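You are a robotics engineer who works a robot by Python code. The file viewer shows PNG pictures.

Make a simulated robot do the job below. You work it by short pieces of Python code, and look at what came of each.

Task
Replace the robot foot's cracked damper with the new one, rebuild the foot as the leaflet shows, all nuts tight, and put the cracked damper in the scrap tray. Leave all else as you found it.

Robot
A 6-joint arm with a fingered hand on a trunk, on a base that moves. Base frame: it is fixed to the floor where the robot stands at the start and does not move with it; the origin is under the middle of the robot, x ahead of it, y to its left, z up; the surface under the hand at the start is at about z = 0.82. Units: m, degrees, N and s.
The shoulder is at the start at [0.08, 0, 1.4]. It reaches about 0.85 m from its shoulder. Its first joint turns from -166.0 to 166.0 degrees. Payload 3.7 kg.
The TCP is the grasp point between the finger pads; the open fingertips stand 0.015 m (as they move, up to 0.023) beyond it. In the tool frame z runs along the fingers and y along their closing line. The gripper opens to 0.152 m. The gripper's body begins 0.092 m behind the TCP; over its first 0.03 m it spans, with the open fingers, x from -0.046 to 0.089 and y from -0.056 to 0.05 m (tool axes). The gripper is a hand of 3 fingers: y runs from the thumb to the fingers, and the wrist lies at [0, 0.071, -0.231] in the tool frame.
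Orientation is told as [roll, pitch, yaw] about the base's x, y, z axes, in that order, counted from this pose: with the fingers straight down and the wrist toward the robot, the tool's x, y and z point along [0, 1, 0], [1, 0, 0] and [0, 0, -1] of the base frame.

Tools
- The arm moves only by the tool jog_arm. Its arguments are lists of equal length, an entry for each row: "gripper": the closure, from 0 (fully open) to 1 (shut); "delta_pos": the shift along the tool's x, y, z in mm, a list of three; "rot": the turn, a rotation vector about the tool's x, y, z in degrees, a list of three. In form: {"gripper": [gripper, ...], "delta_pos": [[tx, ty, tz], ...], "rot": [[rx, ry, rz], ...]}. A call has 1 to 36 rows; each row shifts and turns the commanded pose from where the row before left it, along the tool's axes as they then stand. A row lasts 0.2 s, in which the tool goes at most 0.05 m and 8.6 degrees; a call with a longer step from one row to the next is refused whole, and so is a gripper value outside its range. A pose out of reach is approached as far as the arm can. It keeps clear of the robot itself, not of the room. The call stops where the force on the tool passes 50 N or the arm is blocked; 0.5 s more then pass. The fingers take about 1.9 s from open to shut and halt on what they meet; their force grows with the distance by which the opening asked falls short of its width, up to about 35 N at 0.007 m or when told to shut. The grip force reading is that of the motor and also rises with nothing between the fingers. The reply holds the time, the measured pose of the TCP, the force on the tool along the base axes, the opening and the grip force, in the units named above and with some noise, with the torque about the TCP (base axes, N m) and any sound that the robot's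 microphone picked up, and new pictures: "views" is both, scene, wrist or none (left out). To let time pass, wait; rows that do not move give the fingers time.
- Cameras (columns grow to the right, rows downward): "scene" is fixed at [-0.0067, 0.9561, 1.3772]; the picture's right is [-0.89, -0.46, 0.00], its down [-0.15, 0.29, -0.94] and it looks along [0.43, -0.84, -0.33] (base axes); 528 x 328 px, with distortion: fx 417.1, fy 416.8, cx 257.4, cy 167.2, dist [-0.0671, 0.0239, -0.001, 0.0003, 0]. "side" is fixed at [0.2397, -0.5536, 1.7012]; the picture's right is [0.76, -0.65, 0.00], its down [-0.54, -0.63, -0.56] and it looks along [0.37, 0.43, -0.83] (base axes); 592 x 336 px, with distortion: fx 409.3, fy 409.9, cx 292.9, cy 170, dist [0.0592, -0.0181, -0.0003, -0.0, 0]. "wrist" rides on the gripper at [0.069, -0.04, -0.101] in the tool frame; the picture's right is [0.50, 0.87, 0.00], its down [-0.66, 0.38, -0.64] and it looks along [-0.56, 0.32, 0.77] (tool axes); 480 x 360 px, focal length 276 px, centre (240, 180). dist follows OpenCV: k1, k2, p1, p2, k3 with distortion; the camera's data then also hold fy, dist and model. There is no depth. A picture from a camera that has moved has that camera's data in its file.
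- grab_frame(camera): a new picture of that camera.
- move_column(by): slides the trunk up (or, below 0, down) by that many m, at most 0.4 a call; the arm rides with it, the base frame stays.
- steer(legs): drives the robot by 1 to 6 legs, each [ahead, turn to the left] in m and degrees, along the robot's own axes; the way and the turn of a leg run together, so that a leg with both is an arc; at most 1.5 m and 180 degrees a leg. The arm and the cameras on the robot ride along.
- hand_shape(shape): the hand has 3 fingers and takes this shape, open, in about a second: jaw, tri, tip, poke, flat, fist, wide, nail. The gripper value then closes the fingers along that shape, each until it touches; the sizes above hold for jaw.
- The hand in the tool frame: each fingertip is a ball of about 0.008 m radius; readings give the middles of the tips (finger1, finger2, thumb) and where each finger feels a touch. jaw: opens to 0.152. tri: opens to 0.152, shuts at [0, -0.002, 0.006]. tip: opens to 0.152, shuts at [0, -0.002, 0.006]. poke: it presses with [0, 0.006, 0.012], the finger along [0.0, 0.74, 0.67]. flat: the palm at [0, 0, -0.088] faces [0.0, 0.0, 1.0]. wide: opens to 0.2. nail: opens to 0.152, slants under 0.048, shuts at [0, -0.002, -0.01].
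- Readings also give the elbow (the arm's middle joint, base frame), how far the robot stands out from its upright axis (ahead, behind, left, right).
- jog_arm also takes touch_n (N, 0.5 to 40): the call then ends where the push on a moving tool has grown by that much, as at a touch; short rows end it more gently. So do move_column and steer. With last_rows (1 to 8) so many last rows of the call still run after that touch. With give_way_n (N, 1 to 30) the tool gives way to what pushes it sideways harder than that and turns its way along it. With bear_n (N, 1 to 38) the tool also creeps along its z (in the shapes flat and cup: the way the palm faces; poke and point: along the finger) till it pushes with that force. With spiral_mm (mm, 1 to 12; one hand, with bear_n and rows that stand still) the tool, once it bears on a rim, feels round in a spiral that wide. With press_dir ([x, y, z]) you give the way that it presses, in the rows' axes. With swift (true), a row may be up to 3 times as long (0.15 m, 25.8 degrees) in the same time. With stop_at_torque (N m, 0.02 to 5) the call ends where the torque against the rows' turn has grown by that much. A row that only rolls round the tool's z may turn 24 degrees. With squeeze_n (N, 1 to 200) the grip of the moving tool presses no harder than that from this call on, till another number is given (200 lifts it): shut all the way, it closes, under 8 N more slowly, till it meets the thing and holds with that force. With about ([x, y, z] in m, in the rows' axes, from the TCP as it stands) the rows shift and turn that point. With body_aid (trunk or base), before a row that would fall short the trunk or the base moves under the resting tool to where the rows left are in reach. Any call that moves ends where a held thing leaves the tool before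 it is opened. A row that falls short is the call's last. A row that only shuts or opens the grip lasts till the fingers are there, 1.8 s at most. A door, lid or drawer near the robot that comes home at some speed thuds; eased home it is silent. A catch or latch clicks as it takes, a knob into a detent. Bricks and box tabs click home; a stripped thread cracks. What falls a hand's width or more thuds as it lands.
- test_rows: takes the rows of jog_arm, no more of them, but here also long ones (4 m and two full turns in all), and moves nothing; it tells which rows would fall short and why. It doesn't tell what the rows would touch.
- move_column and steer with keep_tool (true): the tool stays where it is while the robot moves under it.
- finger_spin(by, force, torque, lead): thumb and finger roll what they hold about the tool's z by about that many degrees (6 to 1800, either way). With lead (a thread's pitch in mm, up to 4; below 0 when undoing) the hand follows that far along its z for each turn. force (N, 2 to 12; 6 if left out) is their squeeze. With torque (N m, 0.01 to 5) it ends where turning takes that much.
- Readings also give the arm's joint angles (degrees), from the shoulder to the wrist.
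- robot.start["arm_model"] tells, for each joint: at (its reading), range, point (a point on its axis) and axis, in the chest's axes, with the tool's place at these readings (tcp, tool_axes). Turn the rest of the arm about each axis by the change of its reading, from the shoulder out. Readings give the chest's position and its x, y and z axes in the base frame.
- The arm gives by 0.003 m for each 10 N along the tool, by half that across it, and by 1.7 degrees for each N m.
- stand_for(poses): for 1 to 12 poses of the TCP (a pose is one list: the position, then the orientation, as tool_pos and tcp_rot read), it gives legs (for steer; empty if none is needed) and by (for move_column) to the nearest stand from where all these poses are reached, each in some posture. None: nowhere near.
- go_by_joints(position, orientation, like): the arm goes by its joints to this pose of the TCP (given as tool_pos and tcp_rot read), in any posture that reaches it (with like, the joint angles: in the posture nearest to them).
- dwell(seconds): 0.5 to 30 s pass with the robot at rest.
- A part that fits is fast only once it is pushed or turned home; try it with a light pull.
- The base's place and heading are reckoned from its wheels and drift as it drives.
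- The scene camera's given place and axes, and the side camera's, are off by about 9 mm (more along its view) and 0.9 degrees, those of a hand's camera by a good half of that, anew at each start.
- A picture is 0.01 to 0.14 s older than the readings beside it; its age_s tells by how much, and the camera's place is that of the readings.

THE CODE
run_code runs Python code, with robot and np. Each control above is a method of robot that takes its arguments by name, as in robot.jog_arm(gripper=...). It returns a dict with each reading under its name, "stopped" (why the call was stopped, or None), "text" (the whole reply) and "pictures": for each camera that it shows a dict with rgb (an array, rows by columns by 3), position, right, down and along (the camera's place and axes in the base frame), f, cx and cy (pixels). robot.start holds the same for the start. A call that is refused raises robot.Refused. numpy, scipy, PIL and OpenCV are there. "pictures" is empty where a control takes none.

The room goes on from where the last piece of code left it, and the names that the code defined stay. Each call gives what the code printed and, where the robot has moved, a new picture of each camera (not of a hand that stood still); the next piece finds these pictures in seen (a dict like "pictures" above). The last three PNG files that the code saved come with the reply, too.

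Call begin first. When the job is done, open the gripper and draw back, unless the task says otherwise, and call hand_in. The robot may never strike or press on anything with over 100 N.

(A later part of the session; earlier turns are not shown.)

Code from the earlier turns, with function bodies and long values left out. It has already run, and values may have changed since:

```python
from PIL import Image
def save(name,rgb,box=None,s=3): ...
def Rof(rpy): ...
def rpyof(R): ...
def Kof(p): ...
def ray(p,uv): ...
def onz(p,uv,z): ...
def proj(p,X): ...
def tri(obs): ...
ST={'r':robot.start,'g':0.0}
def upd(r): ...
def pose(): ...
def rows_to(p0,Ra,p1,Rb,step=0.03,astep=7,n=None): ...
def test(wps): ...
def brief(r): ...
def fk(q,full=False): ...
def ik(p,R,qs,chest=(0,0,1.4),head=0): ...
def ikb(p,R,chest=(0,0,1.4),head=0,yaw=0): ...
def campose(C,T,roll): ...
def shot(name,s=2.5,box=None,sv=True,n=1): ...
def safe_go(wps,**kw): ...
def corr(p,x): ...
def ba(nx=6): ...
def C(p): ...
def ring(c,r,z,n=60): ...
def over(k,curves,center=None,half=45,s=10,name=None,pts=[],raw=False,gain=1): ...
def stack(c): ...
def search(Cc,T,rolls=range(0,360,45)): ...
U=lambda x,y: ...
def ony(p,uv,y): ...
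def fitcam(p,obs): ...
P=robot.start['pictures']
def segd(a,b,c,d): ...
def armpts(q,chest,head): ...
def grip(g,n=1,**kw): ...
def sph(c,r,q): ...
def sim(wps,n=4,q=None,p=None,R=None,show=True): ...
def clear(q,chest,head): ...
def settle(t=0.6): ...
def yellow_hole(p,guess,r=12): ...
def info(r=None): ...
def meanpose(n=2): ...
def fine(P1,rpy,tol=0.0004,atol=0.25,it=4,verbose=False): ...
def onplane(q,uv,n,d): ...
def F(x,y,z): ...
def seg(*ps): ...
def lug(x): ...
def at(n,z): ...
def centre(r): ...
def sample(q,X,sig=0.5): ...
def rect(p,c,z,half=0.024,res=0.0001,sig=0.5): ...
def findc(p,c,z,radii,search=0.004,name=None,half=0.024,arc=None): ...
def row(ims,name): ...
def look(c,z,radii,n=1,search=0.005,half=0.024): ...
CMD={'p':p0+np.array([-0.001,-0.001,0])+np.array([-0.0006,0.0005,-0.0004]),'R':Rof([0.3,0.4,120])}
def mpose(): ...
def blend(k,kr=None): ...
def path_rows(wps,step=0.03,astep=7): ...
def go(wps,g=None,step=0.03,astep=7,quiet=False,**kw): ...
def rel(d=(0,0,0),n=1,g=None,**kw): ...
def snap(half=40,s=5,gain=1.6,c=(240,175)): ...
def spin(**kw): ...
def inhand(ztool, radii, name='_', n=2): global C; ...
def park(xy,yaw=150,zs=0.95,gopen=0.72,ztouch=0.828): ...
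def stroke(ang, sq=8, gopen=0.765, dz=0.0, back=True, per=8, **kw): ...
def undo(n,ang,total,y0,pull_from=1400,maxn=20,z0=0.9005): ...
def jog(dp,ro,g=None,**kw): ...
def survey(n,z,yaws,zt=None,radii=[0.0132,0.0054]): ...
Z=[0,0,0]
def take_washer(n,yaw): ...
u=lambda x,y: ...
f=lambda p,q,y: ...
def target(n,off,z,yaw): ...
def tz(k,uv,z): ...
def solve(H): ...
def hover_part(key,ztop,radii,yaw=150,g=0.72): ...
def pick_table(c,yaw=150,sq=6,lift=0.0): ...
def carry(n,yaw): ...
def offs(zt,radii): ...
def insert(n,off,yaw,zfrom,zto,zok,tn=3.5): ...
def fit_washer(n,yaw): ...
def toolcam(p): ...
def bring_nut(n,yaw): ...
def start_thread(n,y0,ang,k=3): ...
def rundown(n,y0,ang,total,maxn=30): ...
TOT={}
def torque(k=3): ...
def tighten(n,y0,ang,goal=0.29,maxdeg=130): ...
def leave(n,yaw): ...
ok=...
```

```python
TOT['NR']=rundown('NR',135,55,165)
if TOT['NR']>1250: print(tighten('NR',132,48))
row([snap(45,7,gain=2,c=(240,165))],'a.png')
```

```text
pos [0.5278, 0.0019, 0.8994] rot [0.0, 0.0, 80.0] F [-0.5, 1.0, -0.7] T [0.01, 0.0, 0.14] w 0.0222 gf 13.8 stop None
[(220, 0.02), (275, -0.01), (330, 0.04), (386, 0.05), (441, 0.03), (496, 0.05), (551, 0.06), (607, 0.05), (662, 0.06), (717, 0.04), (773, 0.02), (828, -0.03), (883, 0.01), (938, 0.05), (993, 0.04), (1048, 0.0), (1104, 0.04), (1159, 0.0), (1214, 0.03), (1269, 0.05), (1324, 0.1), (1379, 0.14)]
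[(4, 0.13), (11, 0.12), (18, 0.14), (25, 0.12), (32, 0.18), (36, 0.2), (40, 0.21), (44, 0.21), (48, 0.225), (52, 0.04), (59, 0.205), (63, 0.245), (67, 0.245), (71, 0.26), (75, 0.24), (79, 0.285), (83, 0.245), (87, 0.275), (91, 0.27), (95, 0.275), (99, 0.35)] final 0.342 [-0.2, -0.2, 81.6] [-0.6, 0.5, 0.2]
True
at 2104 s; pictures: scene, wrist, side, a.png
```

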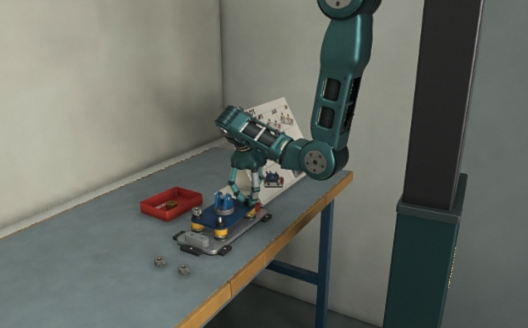

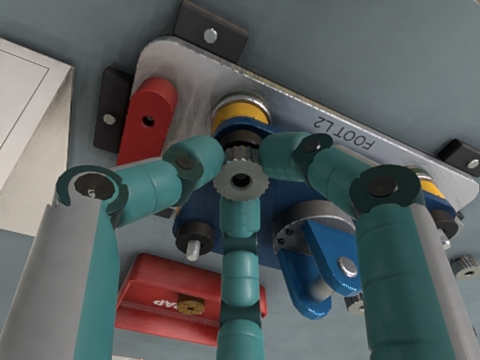

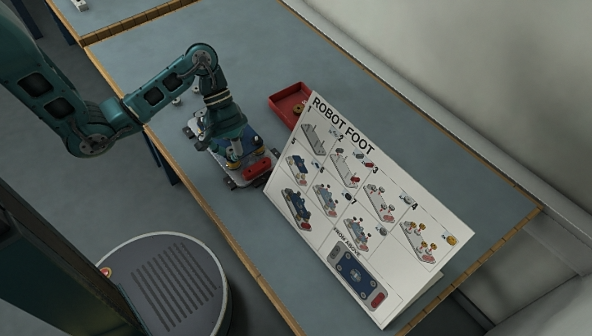

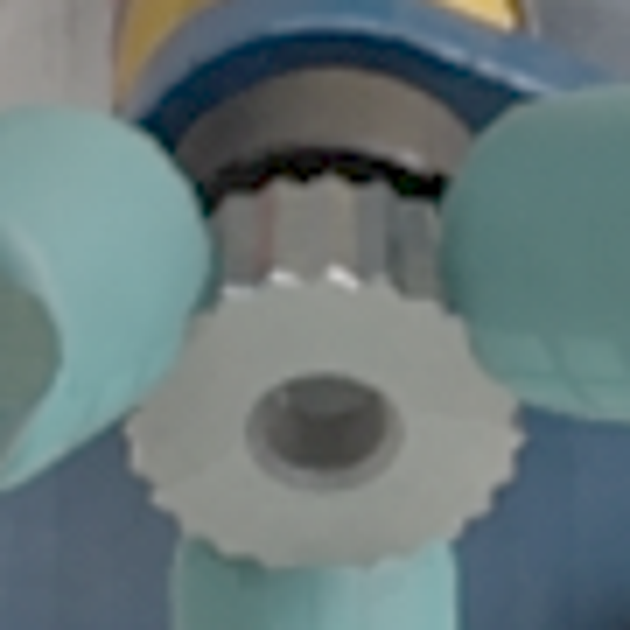

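```python
leave('NR',100)
ok=bring_nut('FR',120);info()
if ok:
    tot,ok=start_thread('FR',120,50);print(tot,ok)
row([snap(45,7,gain=2,c=(240,165))],'a.png')
```

```text
nFR [0.5388 0.2996] [0.5412 0.2995 0.8603]
pos [0.5403, 0.2993, 0.8367] rot [0.1, 0.1, 149.9] F [0.4, -0.5, 0.6] T [-0.04, -0.01, -0.02] w 0.0436 gf 0.1 stop stopped in row 9: the force on the tool changed by as much as was asked; the commanded pose now lies on the row's line, as far along as the tool got
None
pos [0.5403, 0.2993, 0.8366] rot [0.1, 0.1, 149.9] F [-0.4, -0.1, 0.4] T [-0.03, 0.01, -0.01] w 0.0224 gf 8.1 stop None
  tips [[0.0165, 0.0091, 0.0054], [-0.0173, 0.0105, 0.0056], [-0.0005, -0.0183, 0.0055]] touch [[0.0114, 0.006, 0.0059], [-0.0117, 0.0069, 0.0056], [0.0001, -0.0122, 0.0063]] {}
cam [-0.0025  0.0012] tips [-0.0009  0.001 ]
pos [0.6049, -0.0017, 0.9042] rot [0.0, -0.3, 119.9] F [-0.3, 0.3, 1.0] T [0.03, 0.02, -0.01] w 0.0224 gf 7.9 stop stopped in row 13: the force on the tool changed by as much as was asked; the commanded pose now lies on the row's line, as far along as the tool got
  at [0.6049, -0.0017, 0.9041] [-0.09  0.43  1.05]
pos [0.6049, -0.0017, 0.9041] rot [0.0, -0.3, 119.9] F [0.1, 0.0, 1.4] T [-0.02, 0.0, -0.01] w 0.0225 gf 7.9 stop None
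  tips [[0.0162, 0.0092, 0.0072], [-0.0173, 0.0105, 0.0056], [-0.0003, -0.0179, 0.0054]] touch [[0.0109, 0.0059, 0.0078], [-0.0128, 0.0064, 0.0066], [0.0004, -0.0118, 0.005]] {}
pos [0.6045, -0.0015, 0.9038] rot [-0.2, -0.1, 69.9] F [-0.9, 1.3, 1.3] T [0.02, 0.03, 0.05] w 0.0226 gf 7.7 stop None
pos [0.6057, -0.0016, 0.9015] rot [-0.3, -0.1, 70.1] F [0.3, 1.3, 2.1] T [0.01, 0.02, 0.0] w 0.0232 gf 7.9 stop None
pos [0.604, -0.002, 0.902] rot [-0.3, 0.0, 70.0] F [-0.9, 0.7, 2.6] T [0.03, 0.01, 0.04] w 0.0249 gf 8.2 stop None
pull True [0.6052, -0.0014, 0.9013] [-1.06, -0.07, 0.16]
150 True
at 2154 s; pictures: scene, wrist, side, n_FR.png, a.png
```

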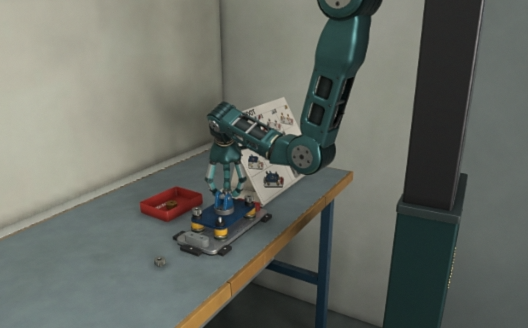

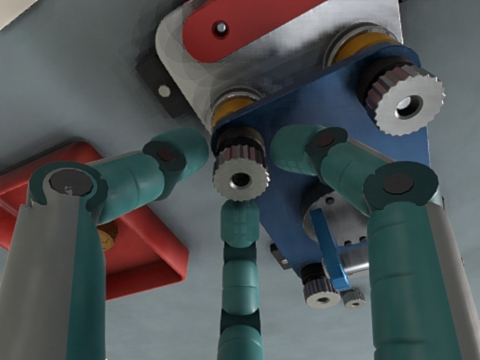

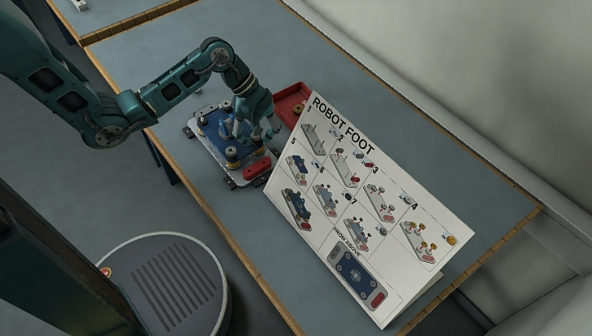

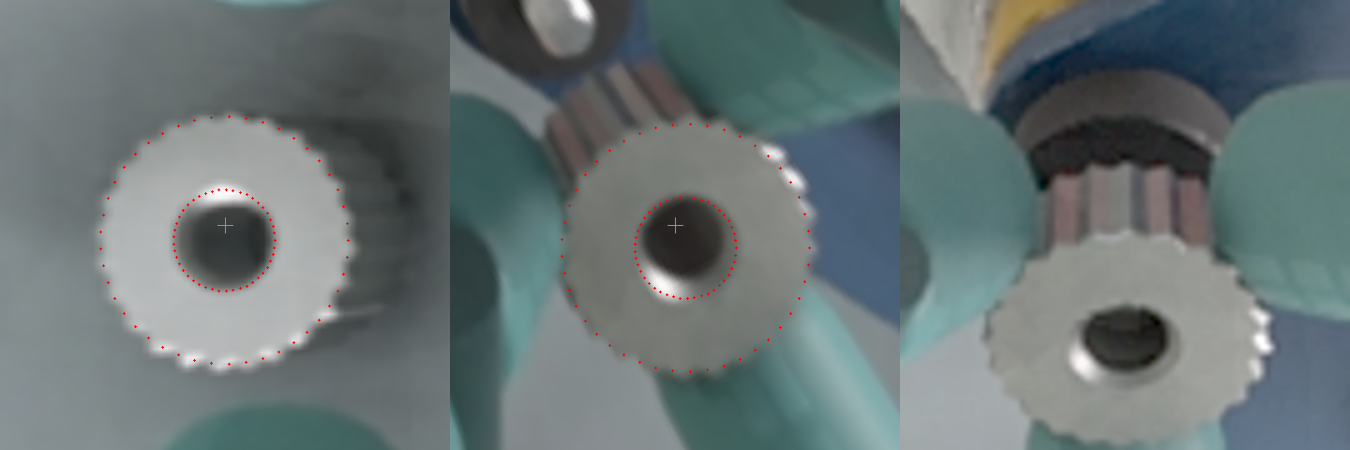

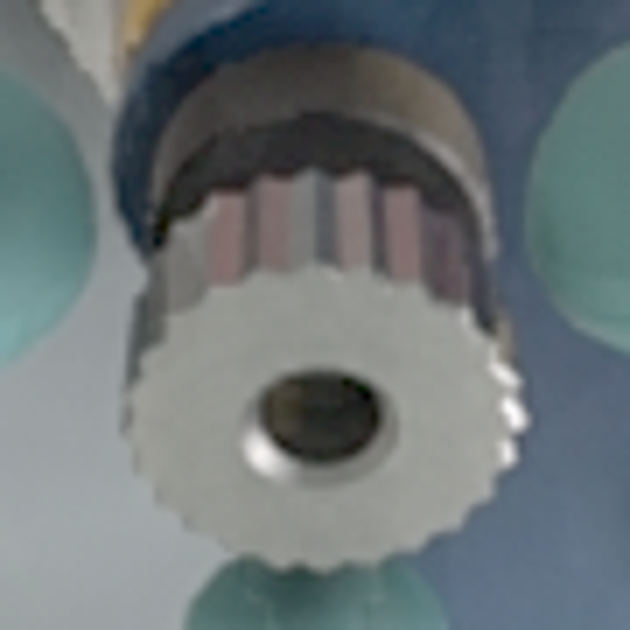

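```python
TOT['FR']=rundown('FR',120,50,150)
if TOT['FR']>1250: print(tighten('FR',120,44,goal=0.33,maxdeg=150))
row([snap(45,7,gain=2,c=(240,165))],'a.png')
```

```text
pos [0.6036, -0.0023, 0.9006] rot [0.1, 0.0, 79.7] F [0.2, 0.6, -0.4] T [-0.01, -0.01, 0.04] w 0.0243 gf 14.4 stop stopped in row 11: the torque grew by the amount asked; the commanded pose is now the measured one
[(200, 0.04), (250, 0.0), (300, 0.02), (351, 0.04), (401, -0.01), (451, 0.04), (501, 0.06), (551, -0.01), (601, 0.03), (652, 0.04), (702, 0.03), (752, 0.04), (802, 0.02), (852, 0.05), (902, 0.05), (952, 0.02), (1002, 0.05), (1052, 0.02), (1102, 0.03), (1152, -0.01), (1202, 0.02), (1252, 0.01), (1302, 0.05), (1352, 0.04), (1402, 0.1), (1442, 0.04)]
[(4, 0.16), (11, 0.16), (18, 0.2), (22, 0.215), (26, 0.21), (30, 0.24), (34, 0.25), (38, 0.245), (42, 0.255), (46, 0.27), (50, 0.23), (54, 0.27), (58, 0.295), (62, 0.31), (66, 0.275), (70, 0.33)] final 0.336 [-0.1, -0.1, 96.5] [2.3, 0.0, -2.2]
True
at 2350 s; pictures: scene, wrist, side, a.png
```

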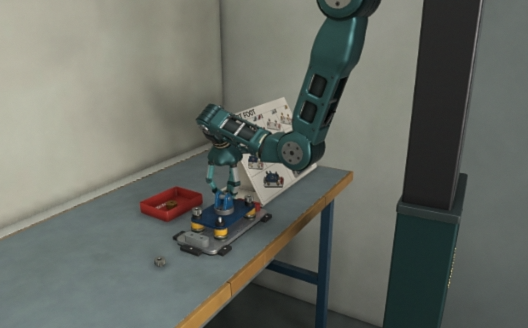

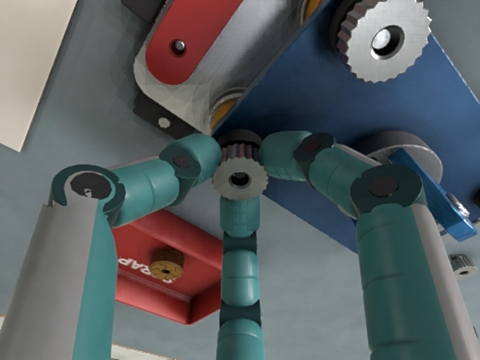

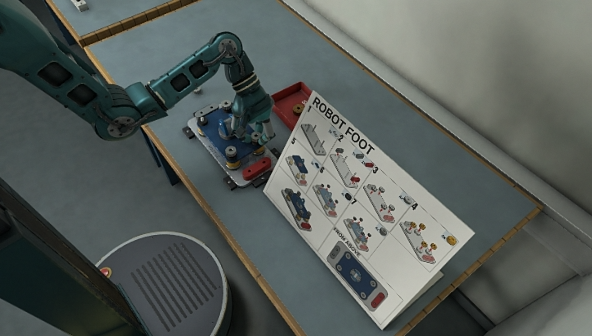

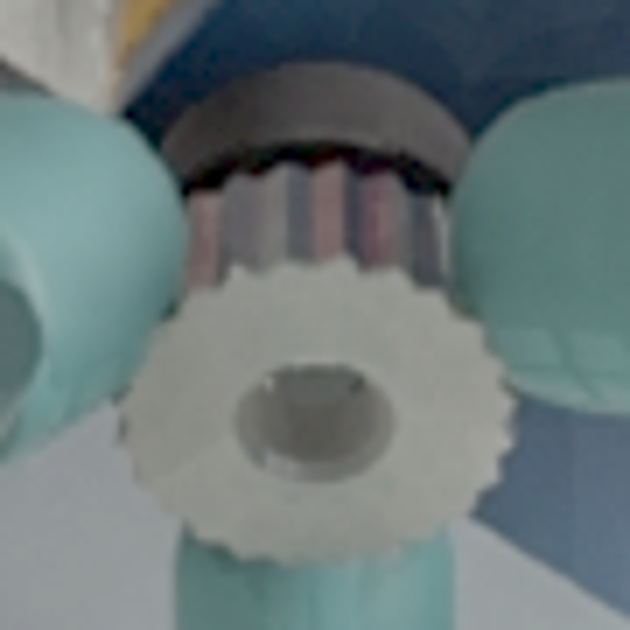

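```python
leave('FR',105)
ok=bring_nut('NL',165);info()
if ok:
    tot,ok=start_thread('NL',165,52);print(tot,ok)
row([snap(45,7,gain=2,c=(240,165))],'a.png')
```

```text
nNL [0.6109 0.3016] [0.6107 0.3029 0.861 ]
pos [0.6116, 0.3015, 0.836] rot [0.0, 0.1, 150.1] F [0.2, 0.0, 0.5] T [0.05, -0.02, 0.01] w 0.0426 gf 0.1 stop stopped in row 10: the force on the tool changed by as much as was asked; the commanded pose now lies on the row's line, as far along as the tool got
[None, [-0.0238, 0.0143, 0.016], None]
pos [0.6115, 0.3012, 0.8354] rot [0.1, 0.2, 150.1] F [0.0, -1.0, 0.7] T [0.0, -0.04, 0.05] w 0.0226 gf 5.7 stop None
  tips [[0.0194, 0.0113, 0.0055], [-0.0165, 0.009, 0.0062], [0.0003, -0.0181, 0.0062]] touch [[0.0138, 0.0073, 0.0057], [-0.0101, 0.0059, 0.0064], [0.0003, -0.0122, 0.0067]] {}
cam [-0.0001  0.0016] tips [0.0014 0.0013]
pos [0.537, 0.1448, 0.9075] rot [-0.3, -0.1, 164.9] F [0.1, 0.7, -0.4] T [-0.02, 0.02, -0.01] w 0.0218 gf 7.8 stop stopped in row 9: the force on the tool changed by as much as was asked; the commanded pose now lies on the row's line, as far along as the tool got
  at [0.5373, 0.1448, 0.9077] [-0.07  0.78 -0.88]
pos [0.5362, 0.1436, 0.9046] rot [-0.3, -0.1, 164.9] F [2.0, 1.0, -1.4] T [0.02, -0.05, 0.05] w 0.0219 gf 7.8 stop stopped in row 5: the force on the tool changed by as much as was asked; the commanded pose now lies on the row's line, as far along as the tool got
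  at [0.5362, 0.1436, 0.9046] [ 2.65  1.16 -1.54]
pos [0.5362, 0.1436, 0.9046] rot [-0.3, -0.1, 164.9] F [3.1, 1.3, -1.4] T [0.0, -0.02, -0.03] w 0.0216 gf 7.7 stop None
  tips [[0.0176, 0.0101, 0.0058], [-0.0165, 0.009, 0.0062], [0.0003, -0.0181, 0.0062]] touch [[0.013, 0.0068, 0.0058], [-0.0105, 0.0072, 0.0059], [-0.0002, -0.0119, 0.0063]] {}
pos [0.5382, 0.1416, 0.9027] rot [0.0, 0.3, 112.7] F [1.3, -1.2, 1.4] T [-0.01, -0.02, 0.02] w 0.0223 gf 8.0 stop None
pos [0.5351, 0.1417, 0.9018] rot [-0.3, 0.2, 112.9] F [-0.4, 2.8, 3.4] T [0.02, 0.0, 0.03] w 0.0229 gf 7.6 stop None
pos [0.5344, 0.1429, 0.9009] rot [-0.2, 0.2, 113.0] F [-0.4, -0.8, 2.2] T [-0.01, -0.01, 0.02] w 0.0248 gf 7.5 stop None
pull True [0.5359, 0.1414, 0.9017] [-1.23, 0.04, -0.05]
156 True
at 2401 s; pictures: scene, wrist, side, n_NL.png, a.png
```

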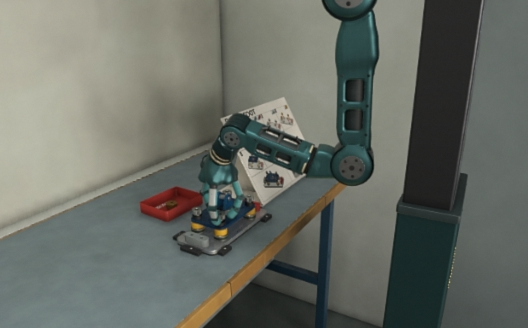

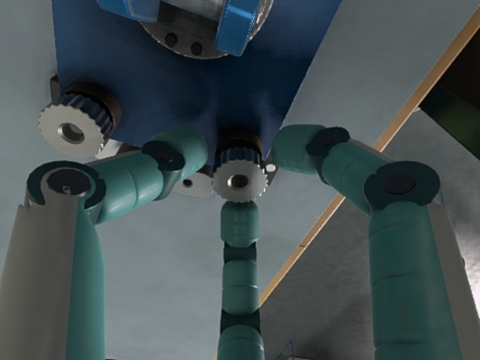

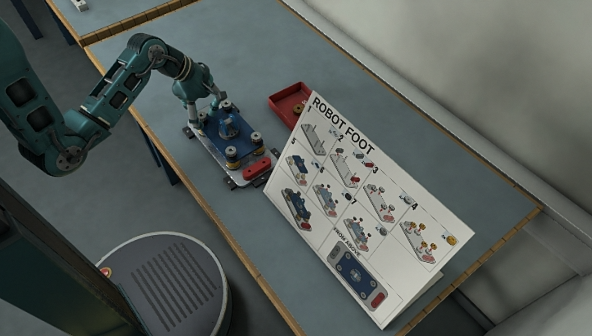

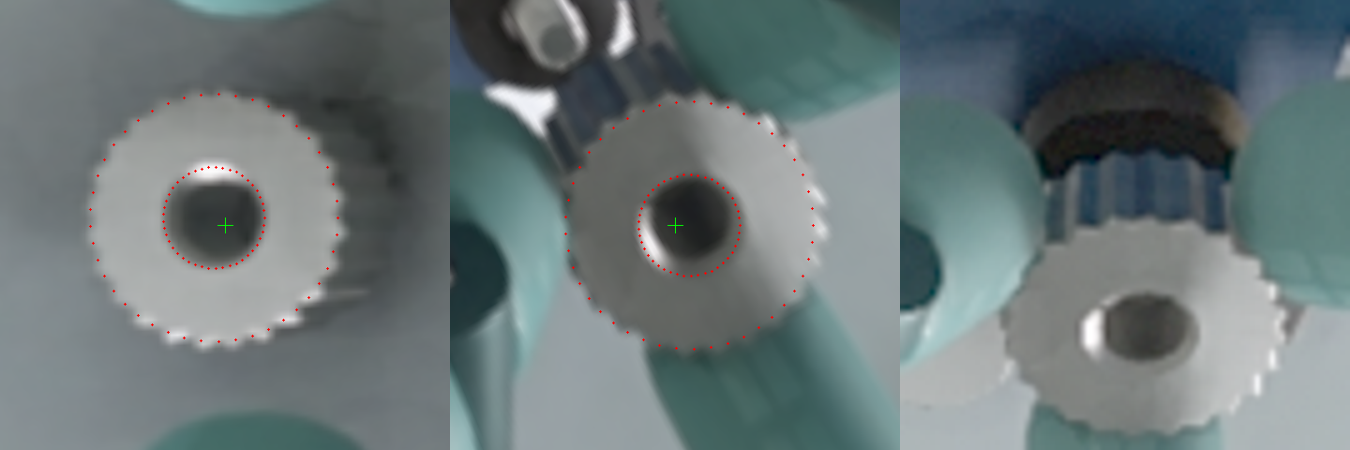

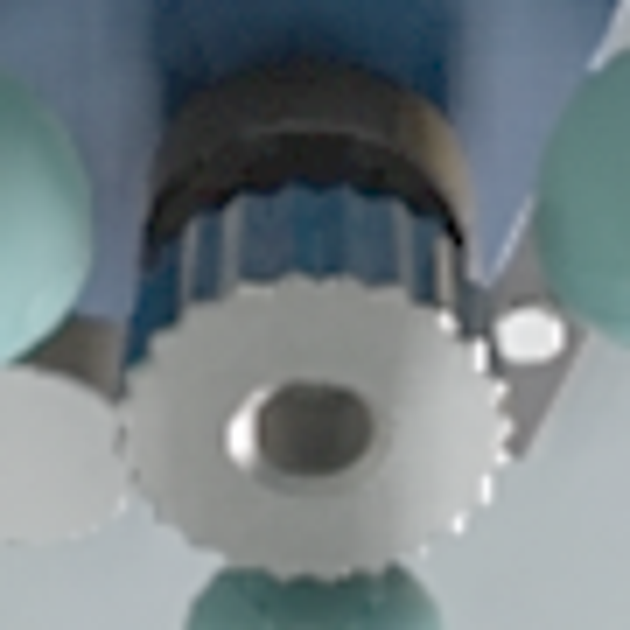

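```python
TOT['NL']=rundown('NL',165,52,156)
if TOT['NL']>1250: print(tighten('NL',162,44,goal=0.32,maxdeg=150))
row([snap(45,7,gain=2,c=(240,165))],'a.png')
```

```text
pos [0.5357, 0.1422, 0.9001] rot [-0.2, 0.0, 143.8] F [0.3, 0.9, -0.6] T [0.05, 0.0, 0.1] w 0.0218 gf 13.6 stop stopped in row 8: the torque grew by the amount asked; the commanded pose is now the measured one
[(208, 0.04), (260, 0.03), (312, 0.04), (364, 0.04), (416, 0.05), (468, 0.05), (520, -0.03), (572, 0.04), (624, 0.02), (676, 0.05), (729, 0.04), (781, 0.02), (833, 0.02), (885, 0.02), (937, -0.02), (990, 0.02), (1042, 0.04), (1094, 0.01), (1146, 0.06), (1198, 0.07), (1250, 0.01), (1302, 0.01), (1354, -0.02), (1406, 0.1), (1428, 0.1)]
[(4, 0.06), (11, 0.16), (18, 0.2), (22, 0.15), (29, 0.22), (33, 0.23), (37, 0.235), (41, 0.26), (45, 0.27), (49, 0.07), (56, 0.26), (60, 0.245), (64, 0.28), (68, 0.29), (72, 0.3), (76, 0.31), (80, 0.325)] final 0.332 [0.2, -0.2, 127.5] [-1.4, 0.1, -3.6]
True
at 2589 s; pictures: scene, wrist, side, a.png
```

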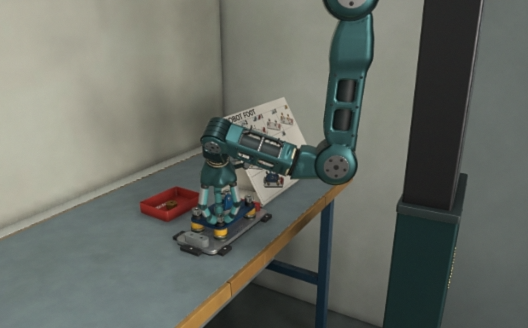

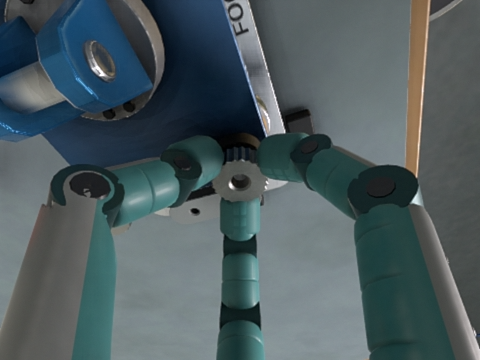

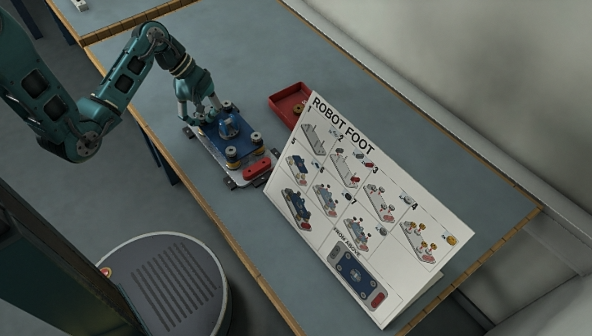

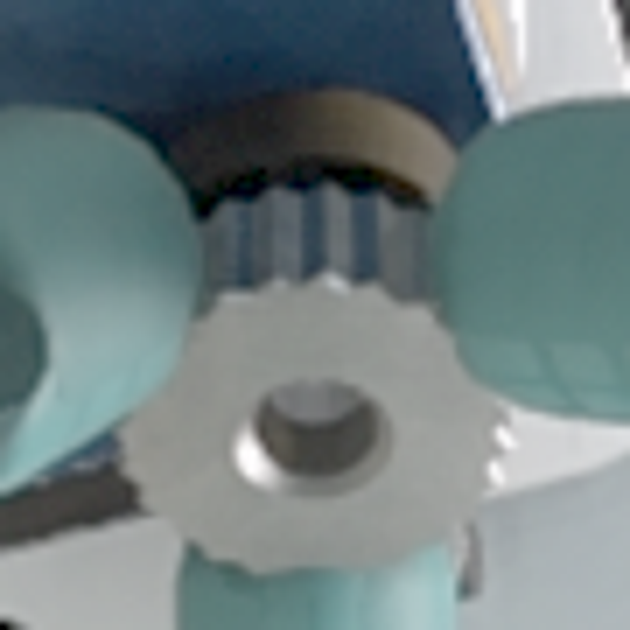

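```python
leave('NL',145)
safe_go([(at('NL',0.96),None),(at('FL',0.96),[0,0,140]),(at('FL',0.915),[0,0,140])],step=0.015,g=0.74,quiet=True)
go([(at('FL',0.8995),[0,0,140])],step=0.003,touch_n=4,quiet=True)
print(tighten('FL',140,40,goal=0.32,maxdeg=36));print([k for k in ST['r']])
leave('FL',125)
safe_go([(at('FL',0.965),None),([0.56,0.07,0.965],[0,0,115]),(at('NR',0.965),[0,0,110]),(at('NR',0.915),[0,0,110])],step=0.015,g=0.75,quiet=True)
go([(at('NR',0.8995),[0,0,110])],step=0.003,touch_n=4,quiet=True)
print(tighten('NR',115,36,goal=0.32,maxdeg=32))
```

```text
[(4, 0.13), (11, 0.21), (15, 0.25), (19, 0.24), (23, 0.27), (27, 0.29), (31, 0.295), (35, 0.32)] final 0.318 [-0.2, 0.2, 105.7] [-0.9, 1.0, -1.0]
True
['stopped', 'text', 'time_s', 'tool_pos', 'tcp_rot', 'force', 'mean force', 'ft_torque', 'width', 'grasp_force', 'shape', 'fingertips', 'touch', 'joint angles', 'elbow', 'trunk travel left (down, up)', 'robot x, y, heading', 'stands out', 'chest position', 'chest axes', 'pictures']
[(4, 0.18), (8, 0.3), (12, 0.29), (16, 0.33)] final 0.32 [0.1, 0.0, 99.5] [-0.5, -2.2, -0.7]
True
at 2639 s; pictures: scene, wrist, side
```

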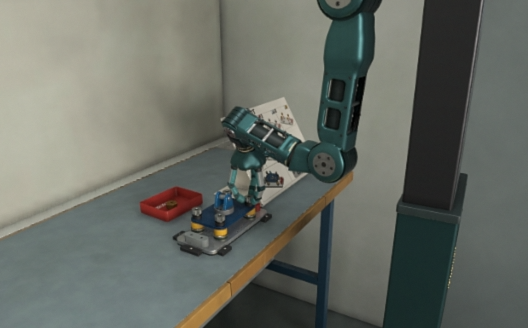

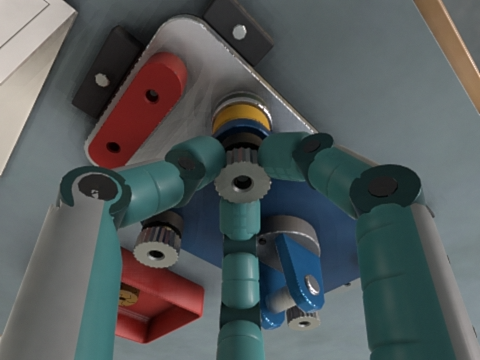

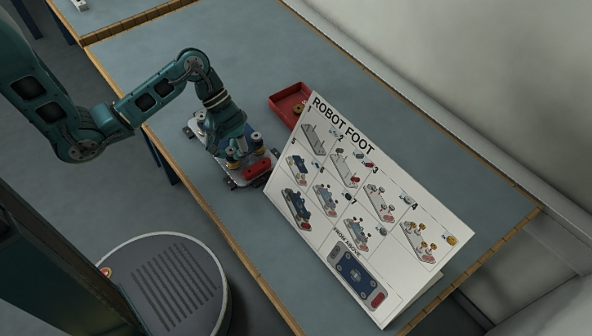

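```python
leave('NR',98)
safe_go([(at('NR',0.98),None),([0.504,0.04,0.985],[0,-10,110])],step=0.02,quiet=True);grip(0.0,2);settle();shot('end1',2.5,n=3)
safe_go([([0.55,0.03,1.06],[0,0,135])],quiet=True);settle();shot('end2',2.5,n=3)
safe_go([([0.52,0.25,1.08],[0,0,160]),([0.40,0.42,1.10],[0,0,190])]);settle()
def avg(cam): return np.mean([robot.grab_frame(camera=cam)['pictures'][cam]['rgb'].astype(float) for i in range(4)],0).astype(np.uint8)
sd=avg('side');P=robot.start['pictures']
row([Image.fromarray(x).crop((170,70,330,200)).resize((720,585),Image.LANCZOS) for x in (P['side']['rgb'],sd)],'cmp.png');info()
```

```text
would fall short: row 2, 3, 4, 5, 6 (row 2: joint 5 at its end (1 is at the shoulder); short by 0.073 m and 8.0 degrees; the last pose is in reach with the trunk moved by 0.05 m; with body_aid the robot looks for a place from which the rows are in reach)
fingertips at the last pose, as now bent (base frame): [[0.372, 0.341, 1.094], [0.347, 0.485, 1.094], [0.484, 0.435, 1.094]]
Traceback (most recent call last):
  File "code97", line 5, in <module>
    safe_go([([0.52,0.25,1.08],[0,0,160]),([0.40,0.42,1.10],[0,0,190])]);settle()
    ~~~~~~~^^^^^^^^^^^^^^^^^^^^^^^^^^^^^^^^^^^^^^^^^^^^^^^^^^^^^^^^^^^^^
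  File "code9", line 5, in safe_go
    print(tx);raise RuntimeError('short')
              ^^^^^^^^^^^^^^^^^^^^^^^^^^^
RuntimeError: short
at 2649 s; pictures: scene, wrist, side, end1.png, end2.png
```

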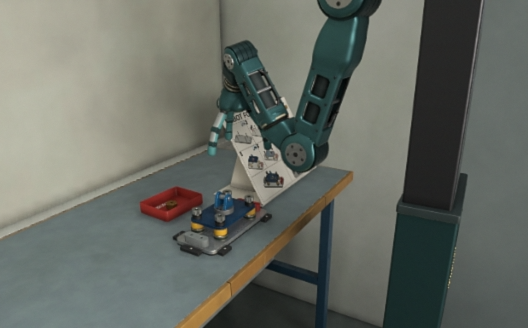

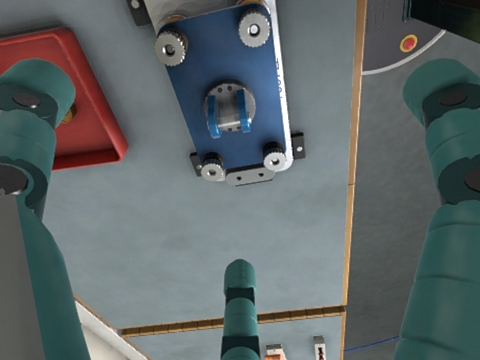

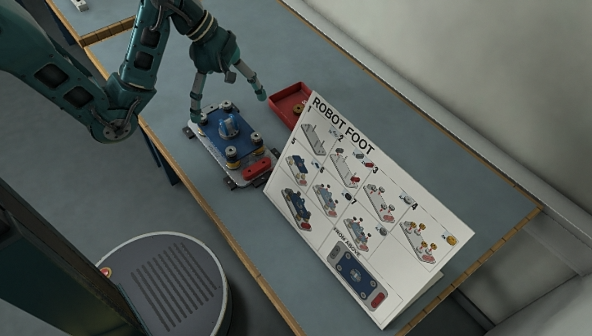

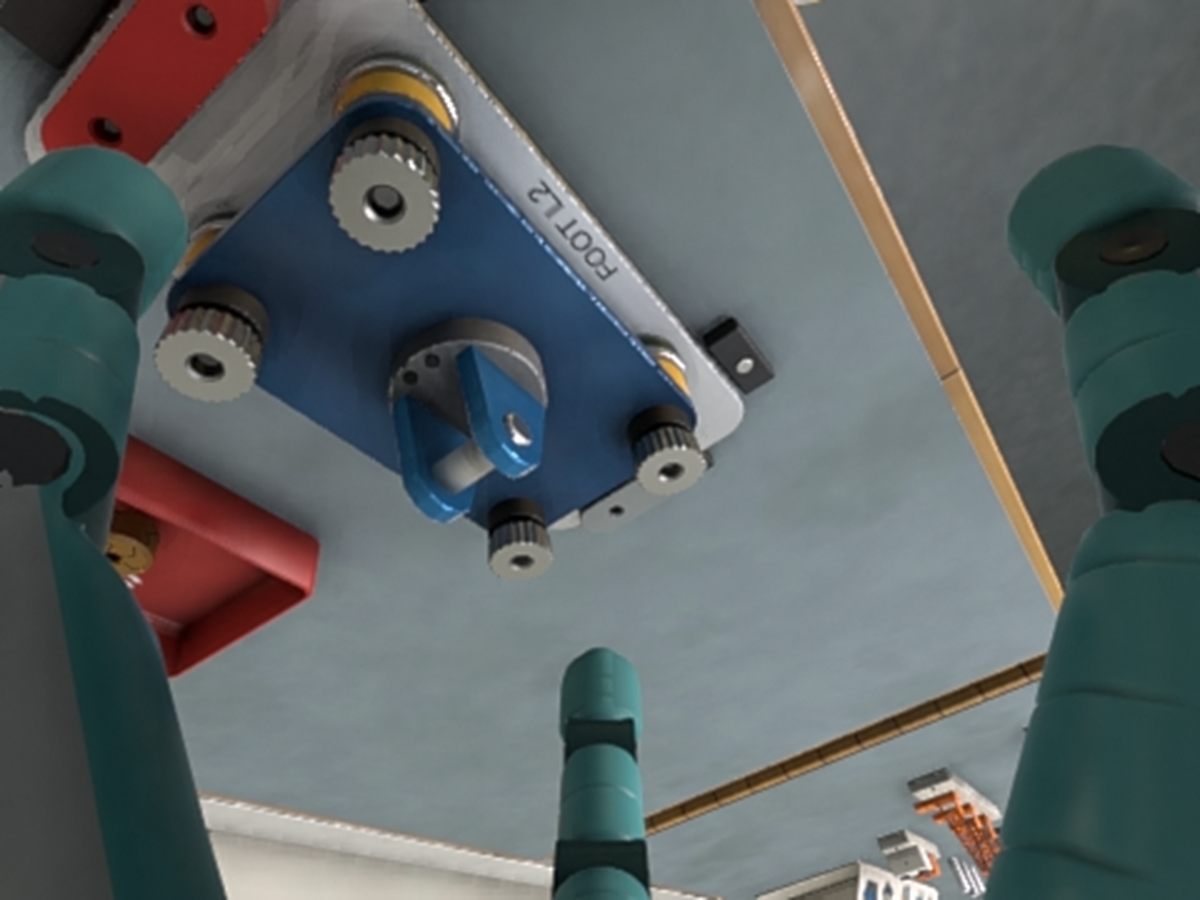

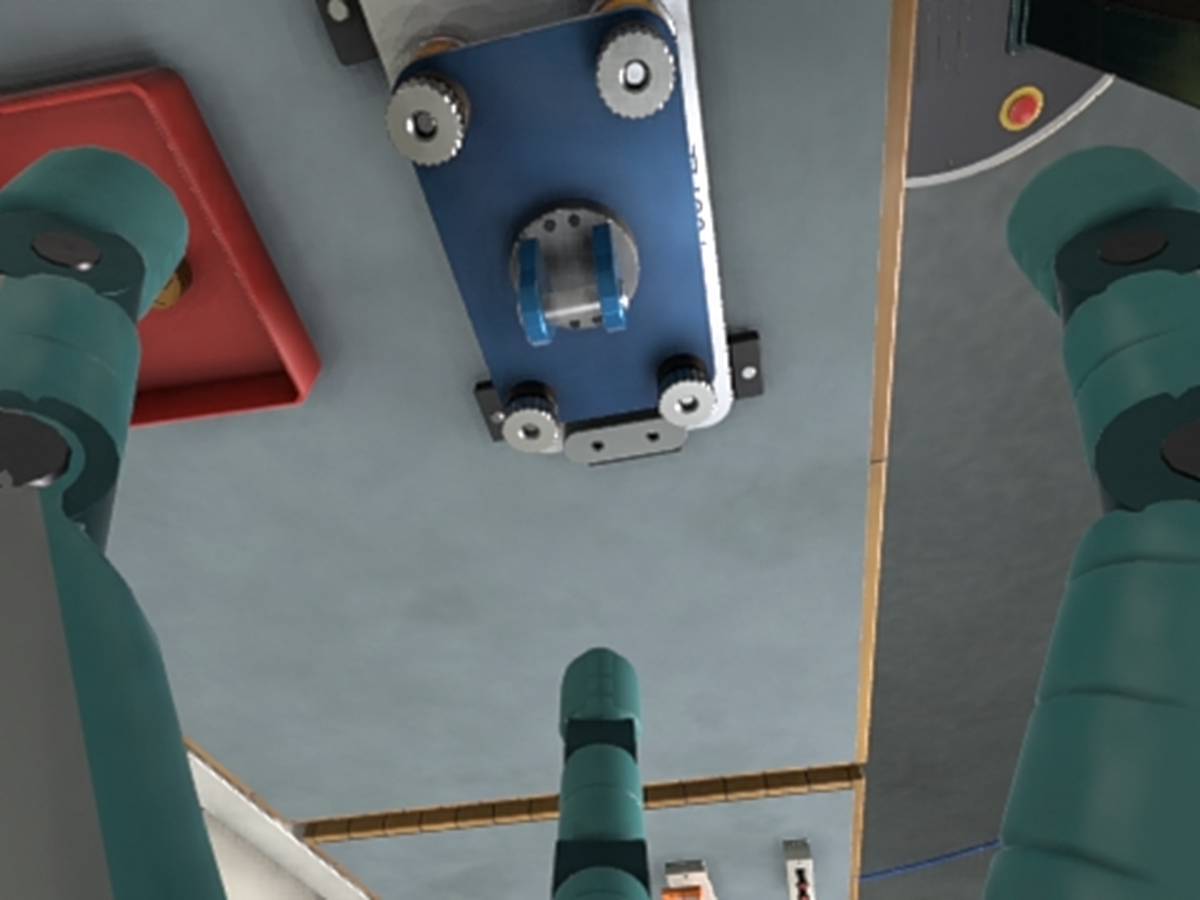

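```python
r=upd(robot.move_column(by=0.05));blend(1)
safe_go([([0.56,0.25,1.07],[0,0,165]),([0.42,0.45,1.08],[0,0,200])]);settle()
def avg(cam): return np.mean([robot.grab_frame(camera=cam)['pictures'][cam]['rgb'].astype(float) for i in range(4)],0).astype(np.uint8)
sd=avg('side');P=robot.start['pictures']
row([Image.fromarray(x).crop((170,70,330,200)).resize((720,585),Image.LANCZOS) for x in (P['side']['rgb'],sd)],'cmp.png');info()
```

```text
pos [0.4173, 0.4494, 1.0777] rot [0.2, 0.2, -159.8] F [-0.7, -0.4, 1.3] T [-0.01, 0.0, -0.02] w 0.1513 gf 0.0 stop None
pos [0.4175, 0.4492, 1.0777] rot [0.1, 0.2, -159.8] F [0.1, -0.5, -0.6] T [-0.03, -0.02, 0.01] w 0.1513 gf 0.0 stop None
  tips [[0.0735, 0.0414, 0.0062], [-0.072, 0.042, 0.0066], [0.0006, -0.0848, 0.0067]] touch None {}
at 2655 s; pictures: scene, wrist, side, cmp.png
```

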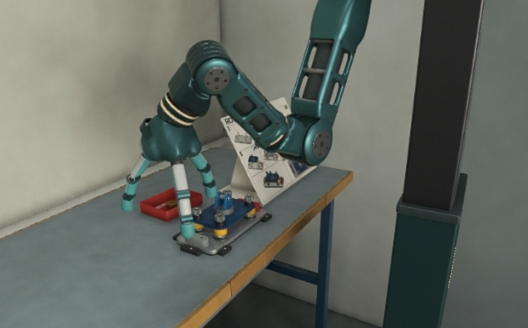

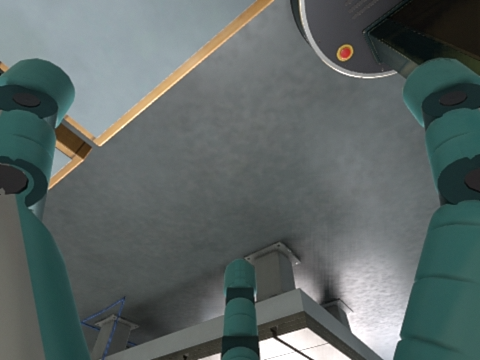

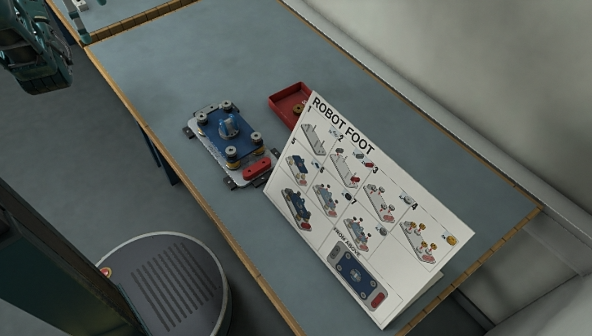

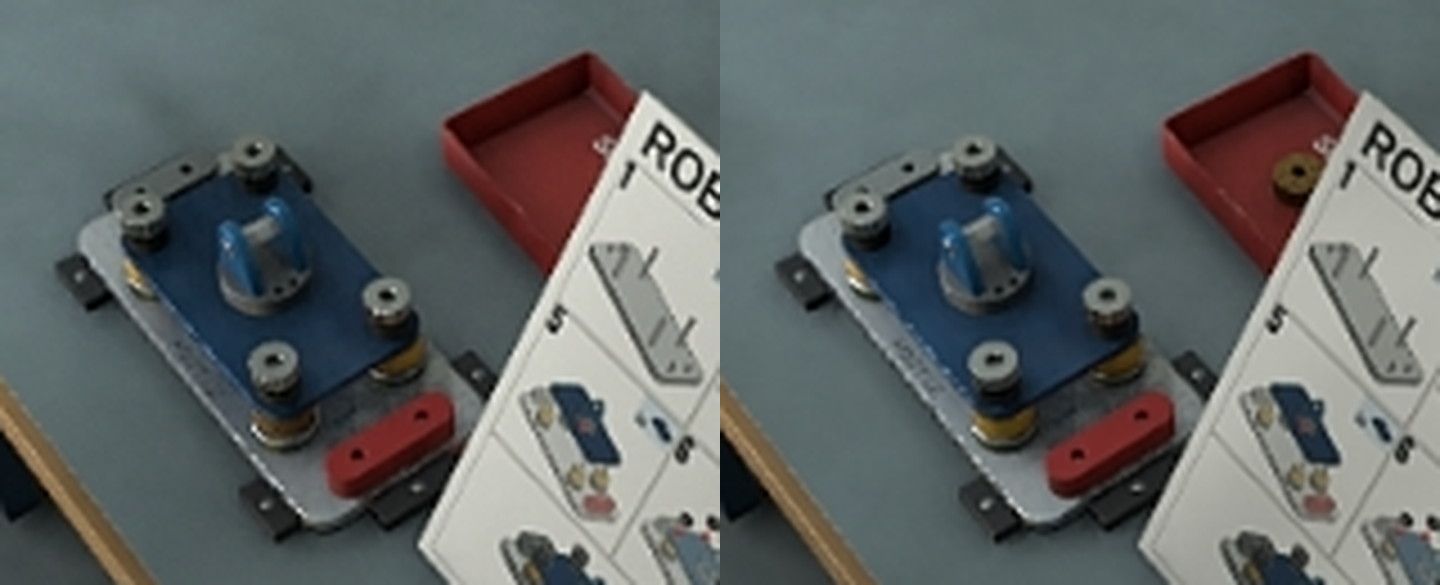

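Request:
hand_in()

```text
Handed in.
```

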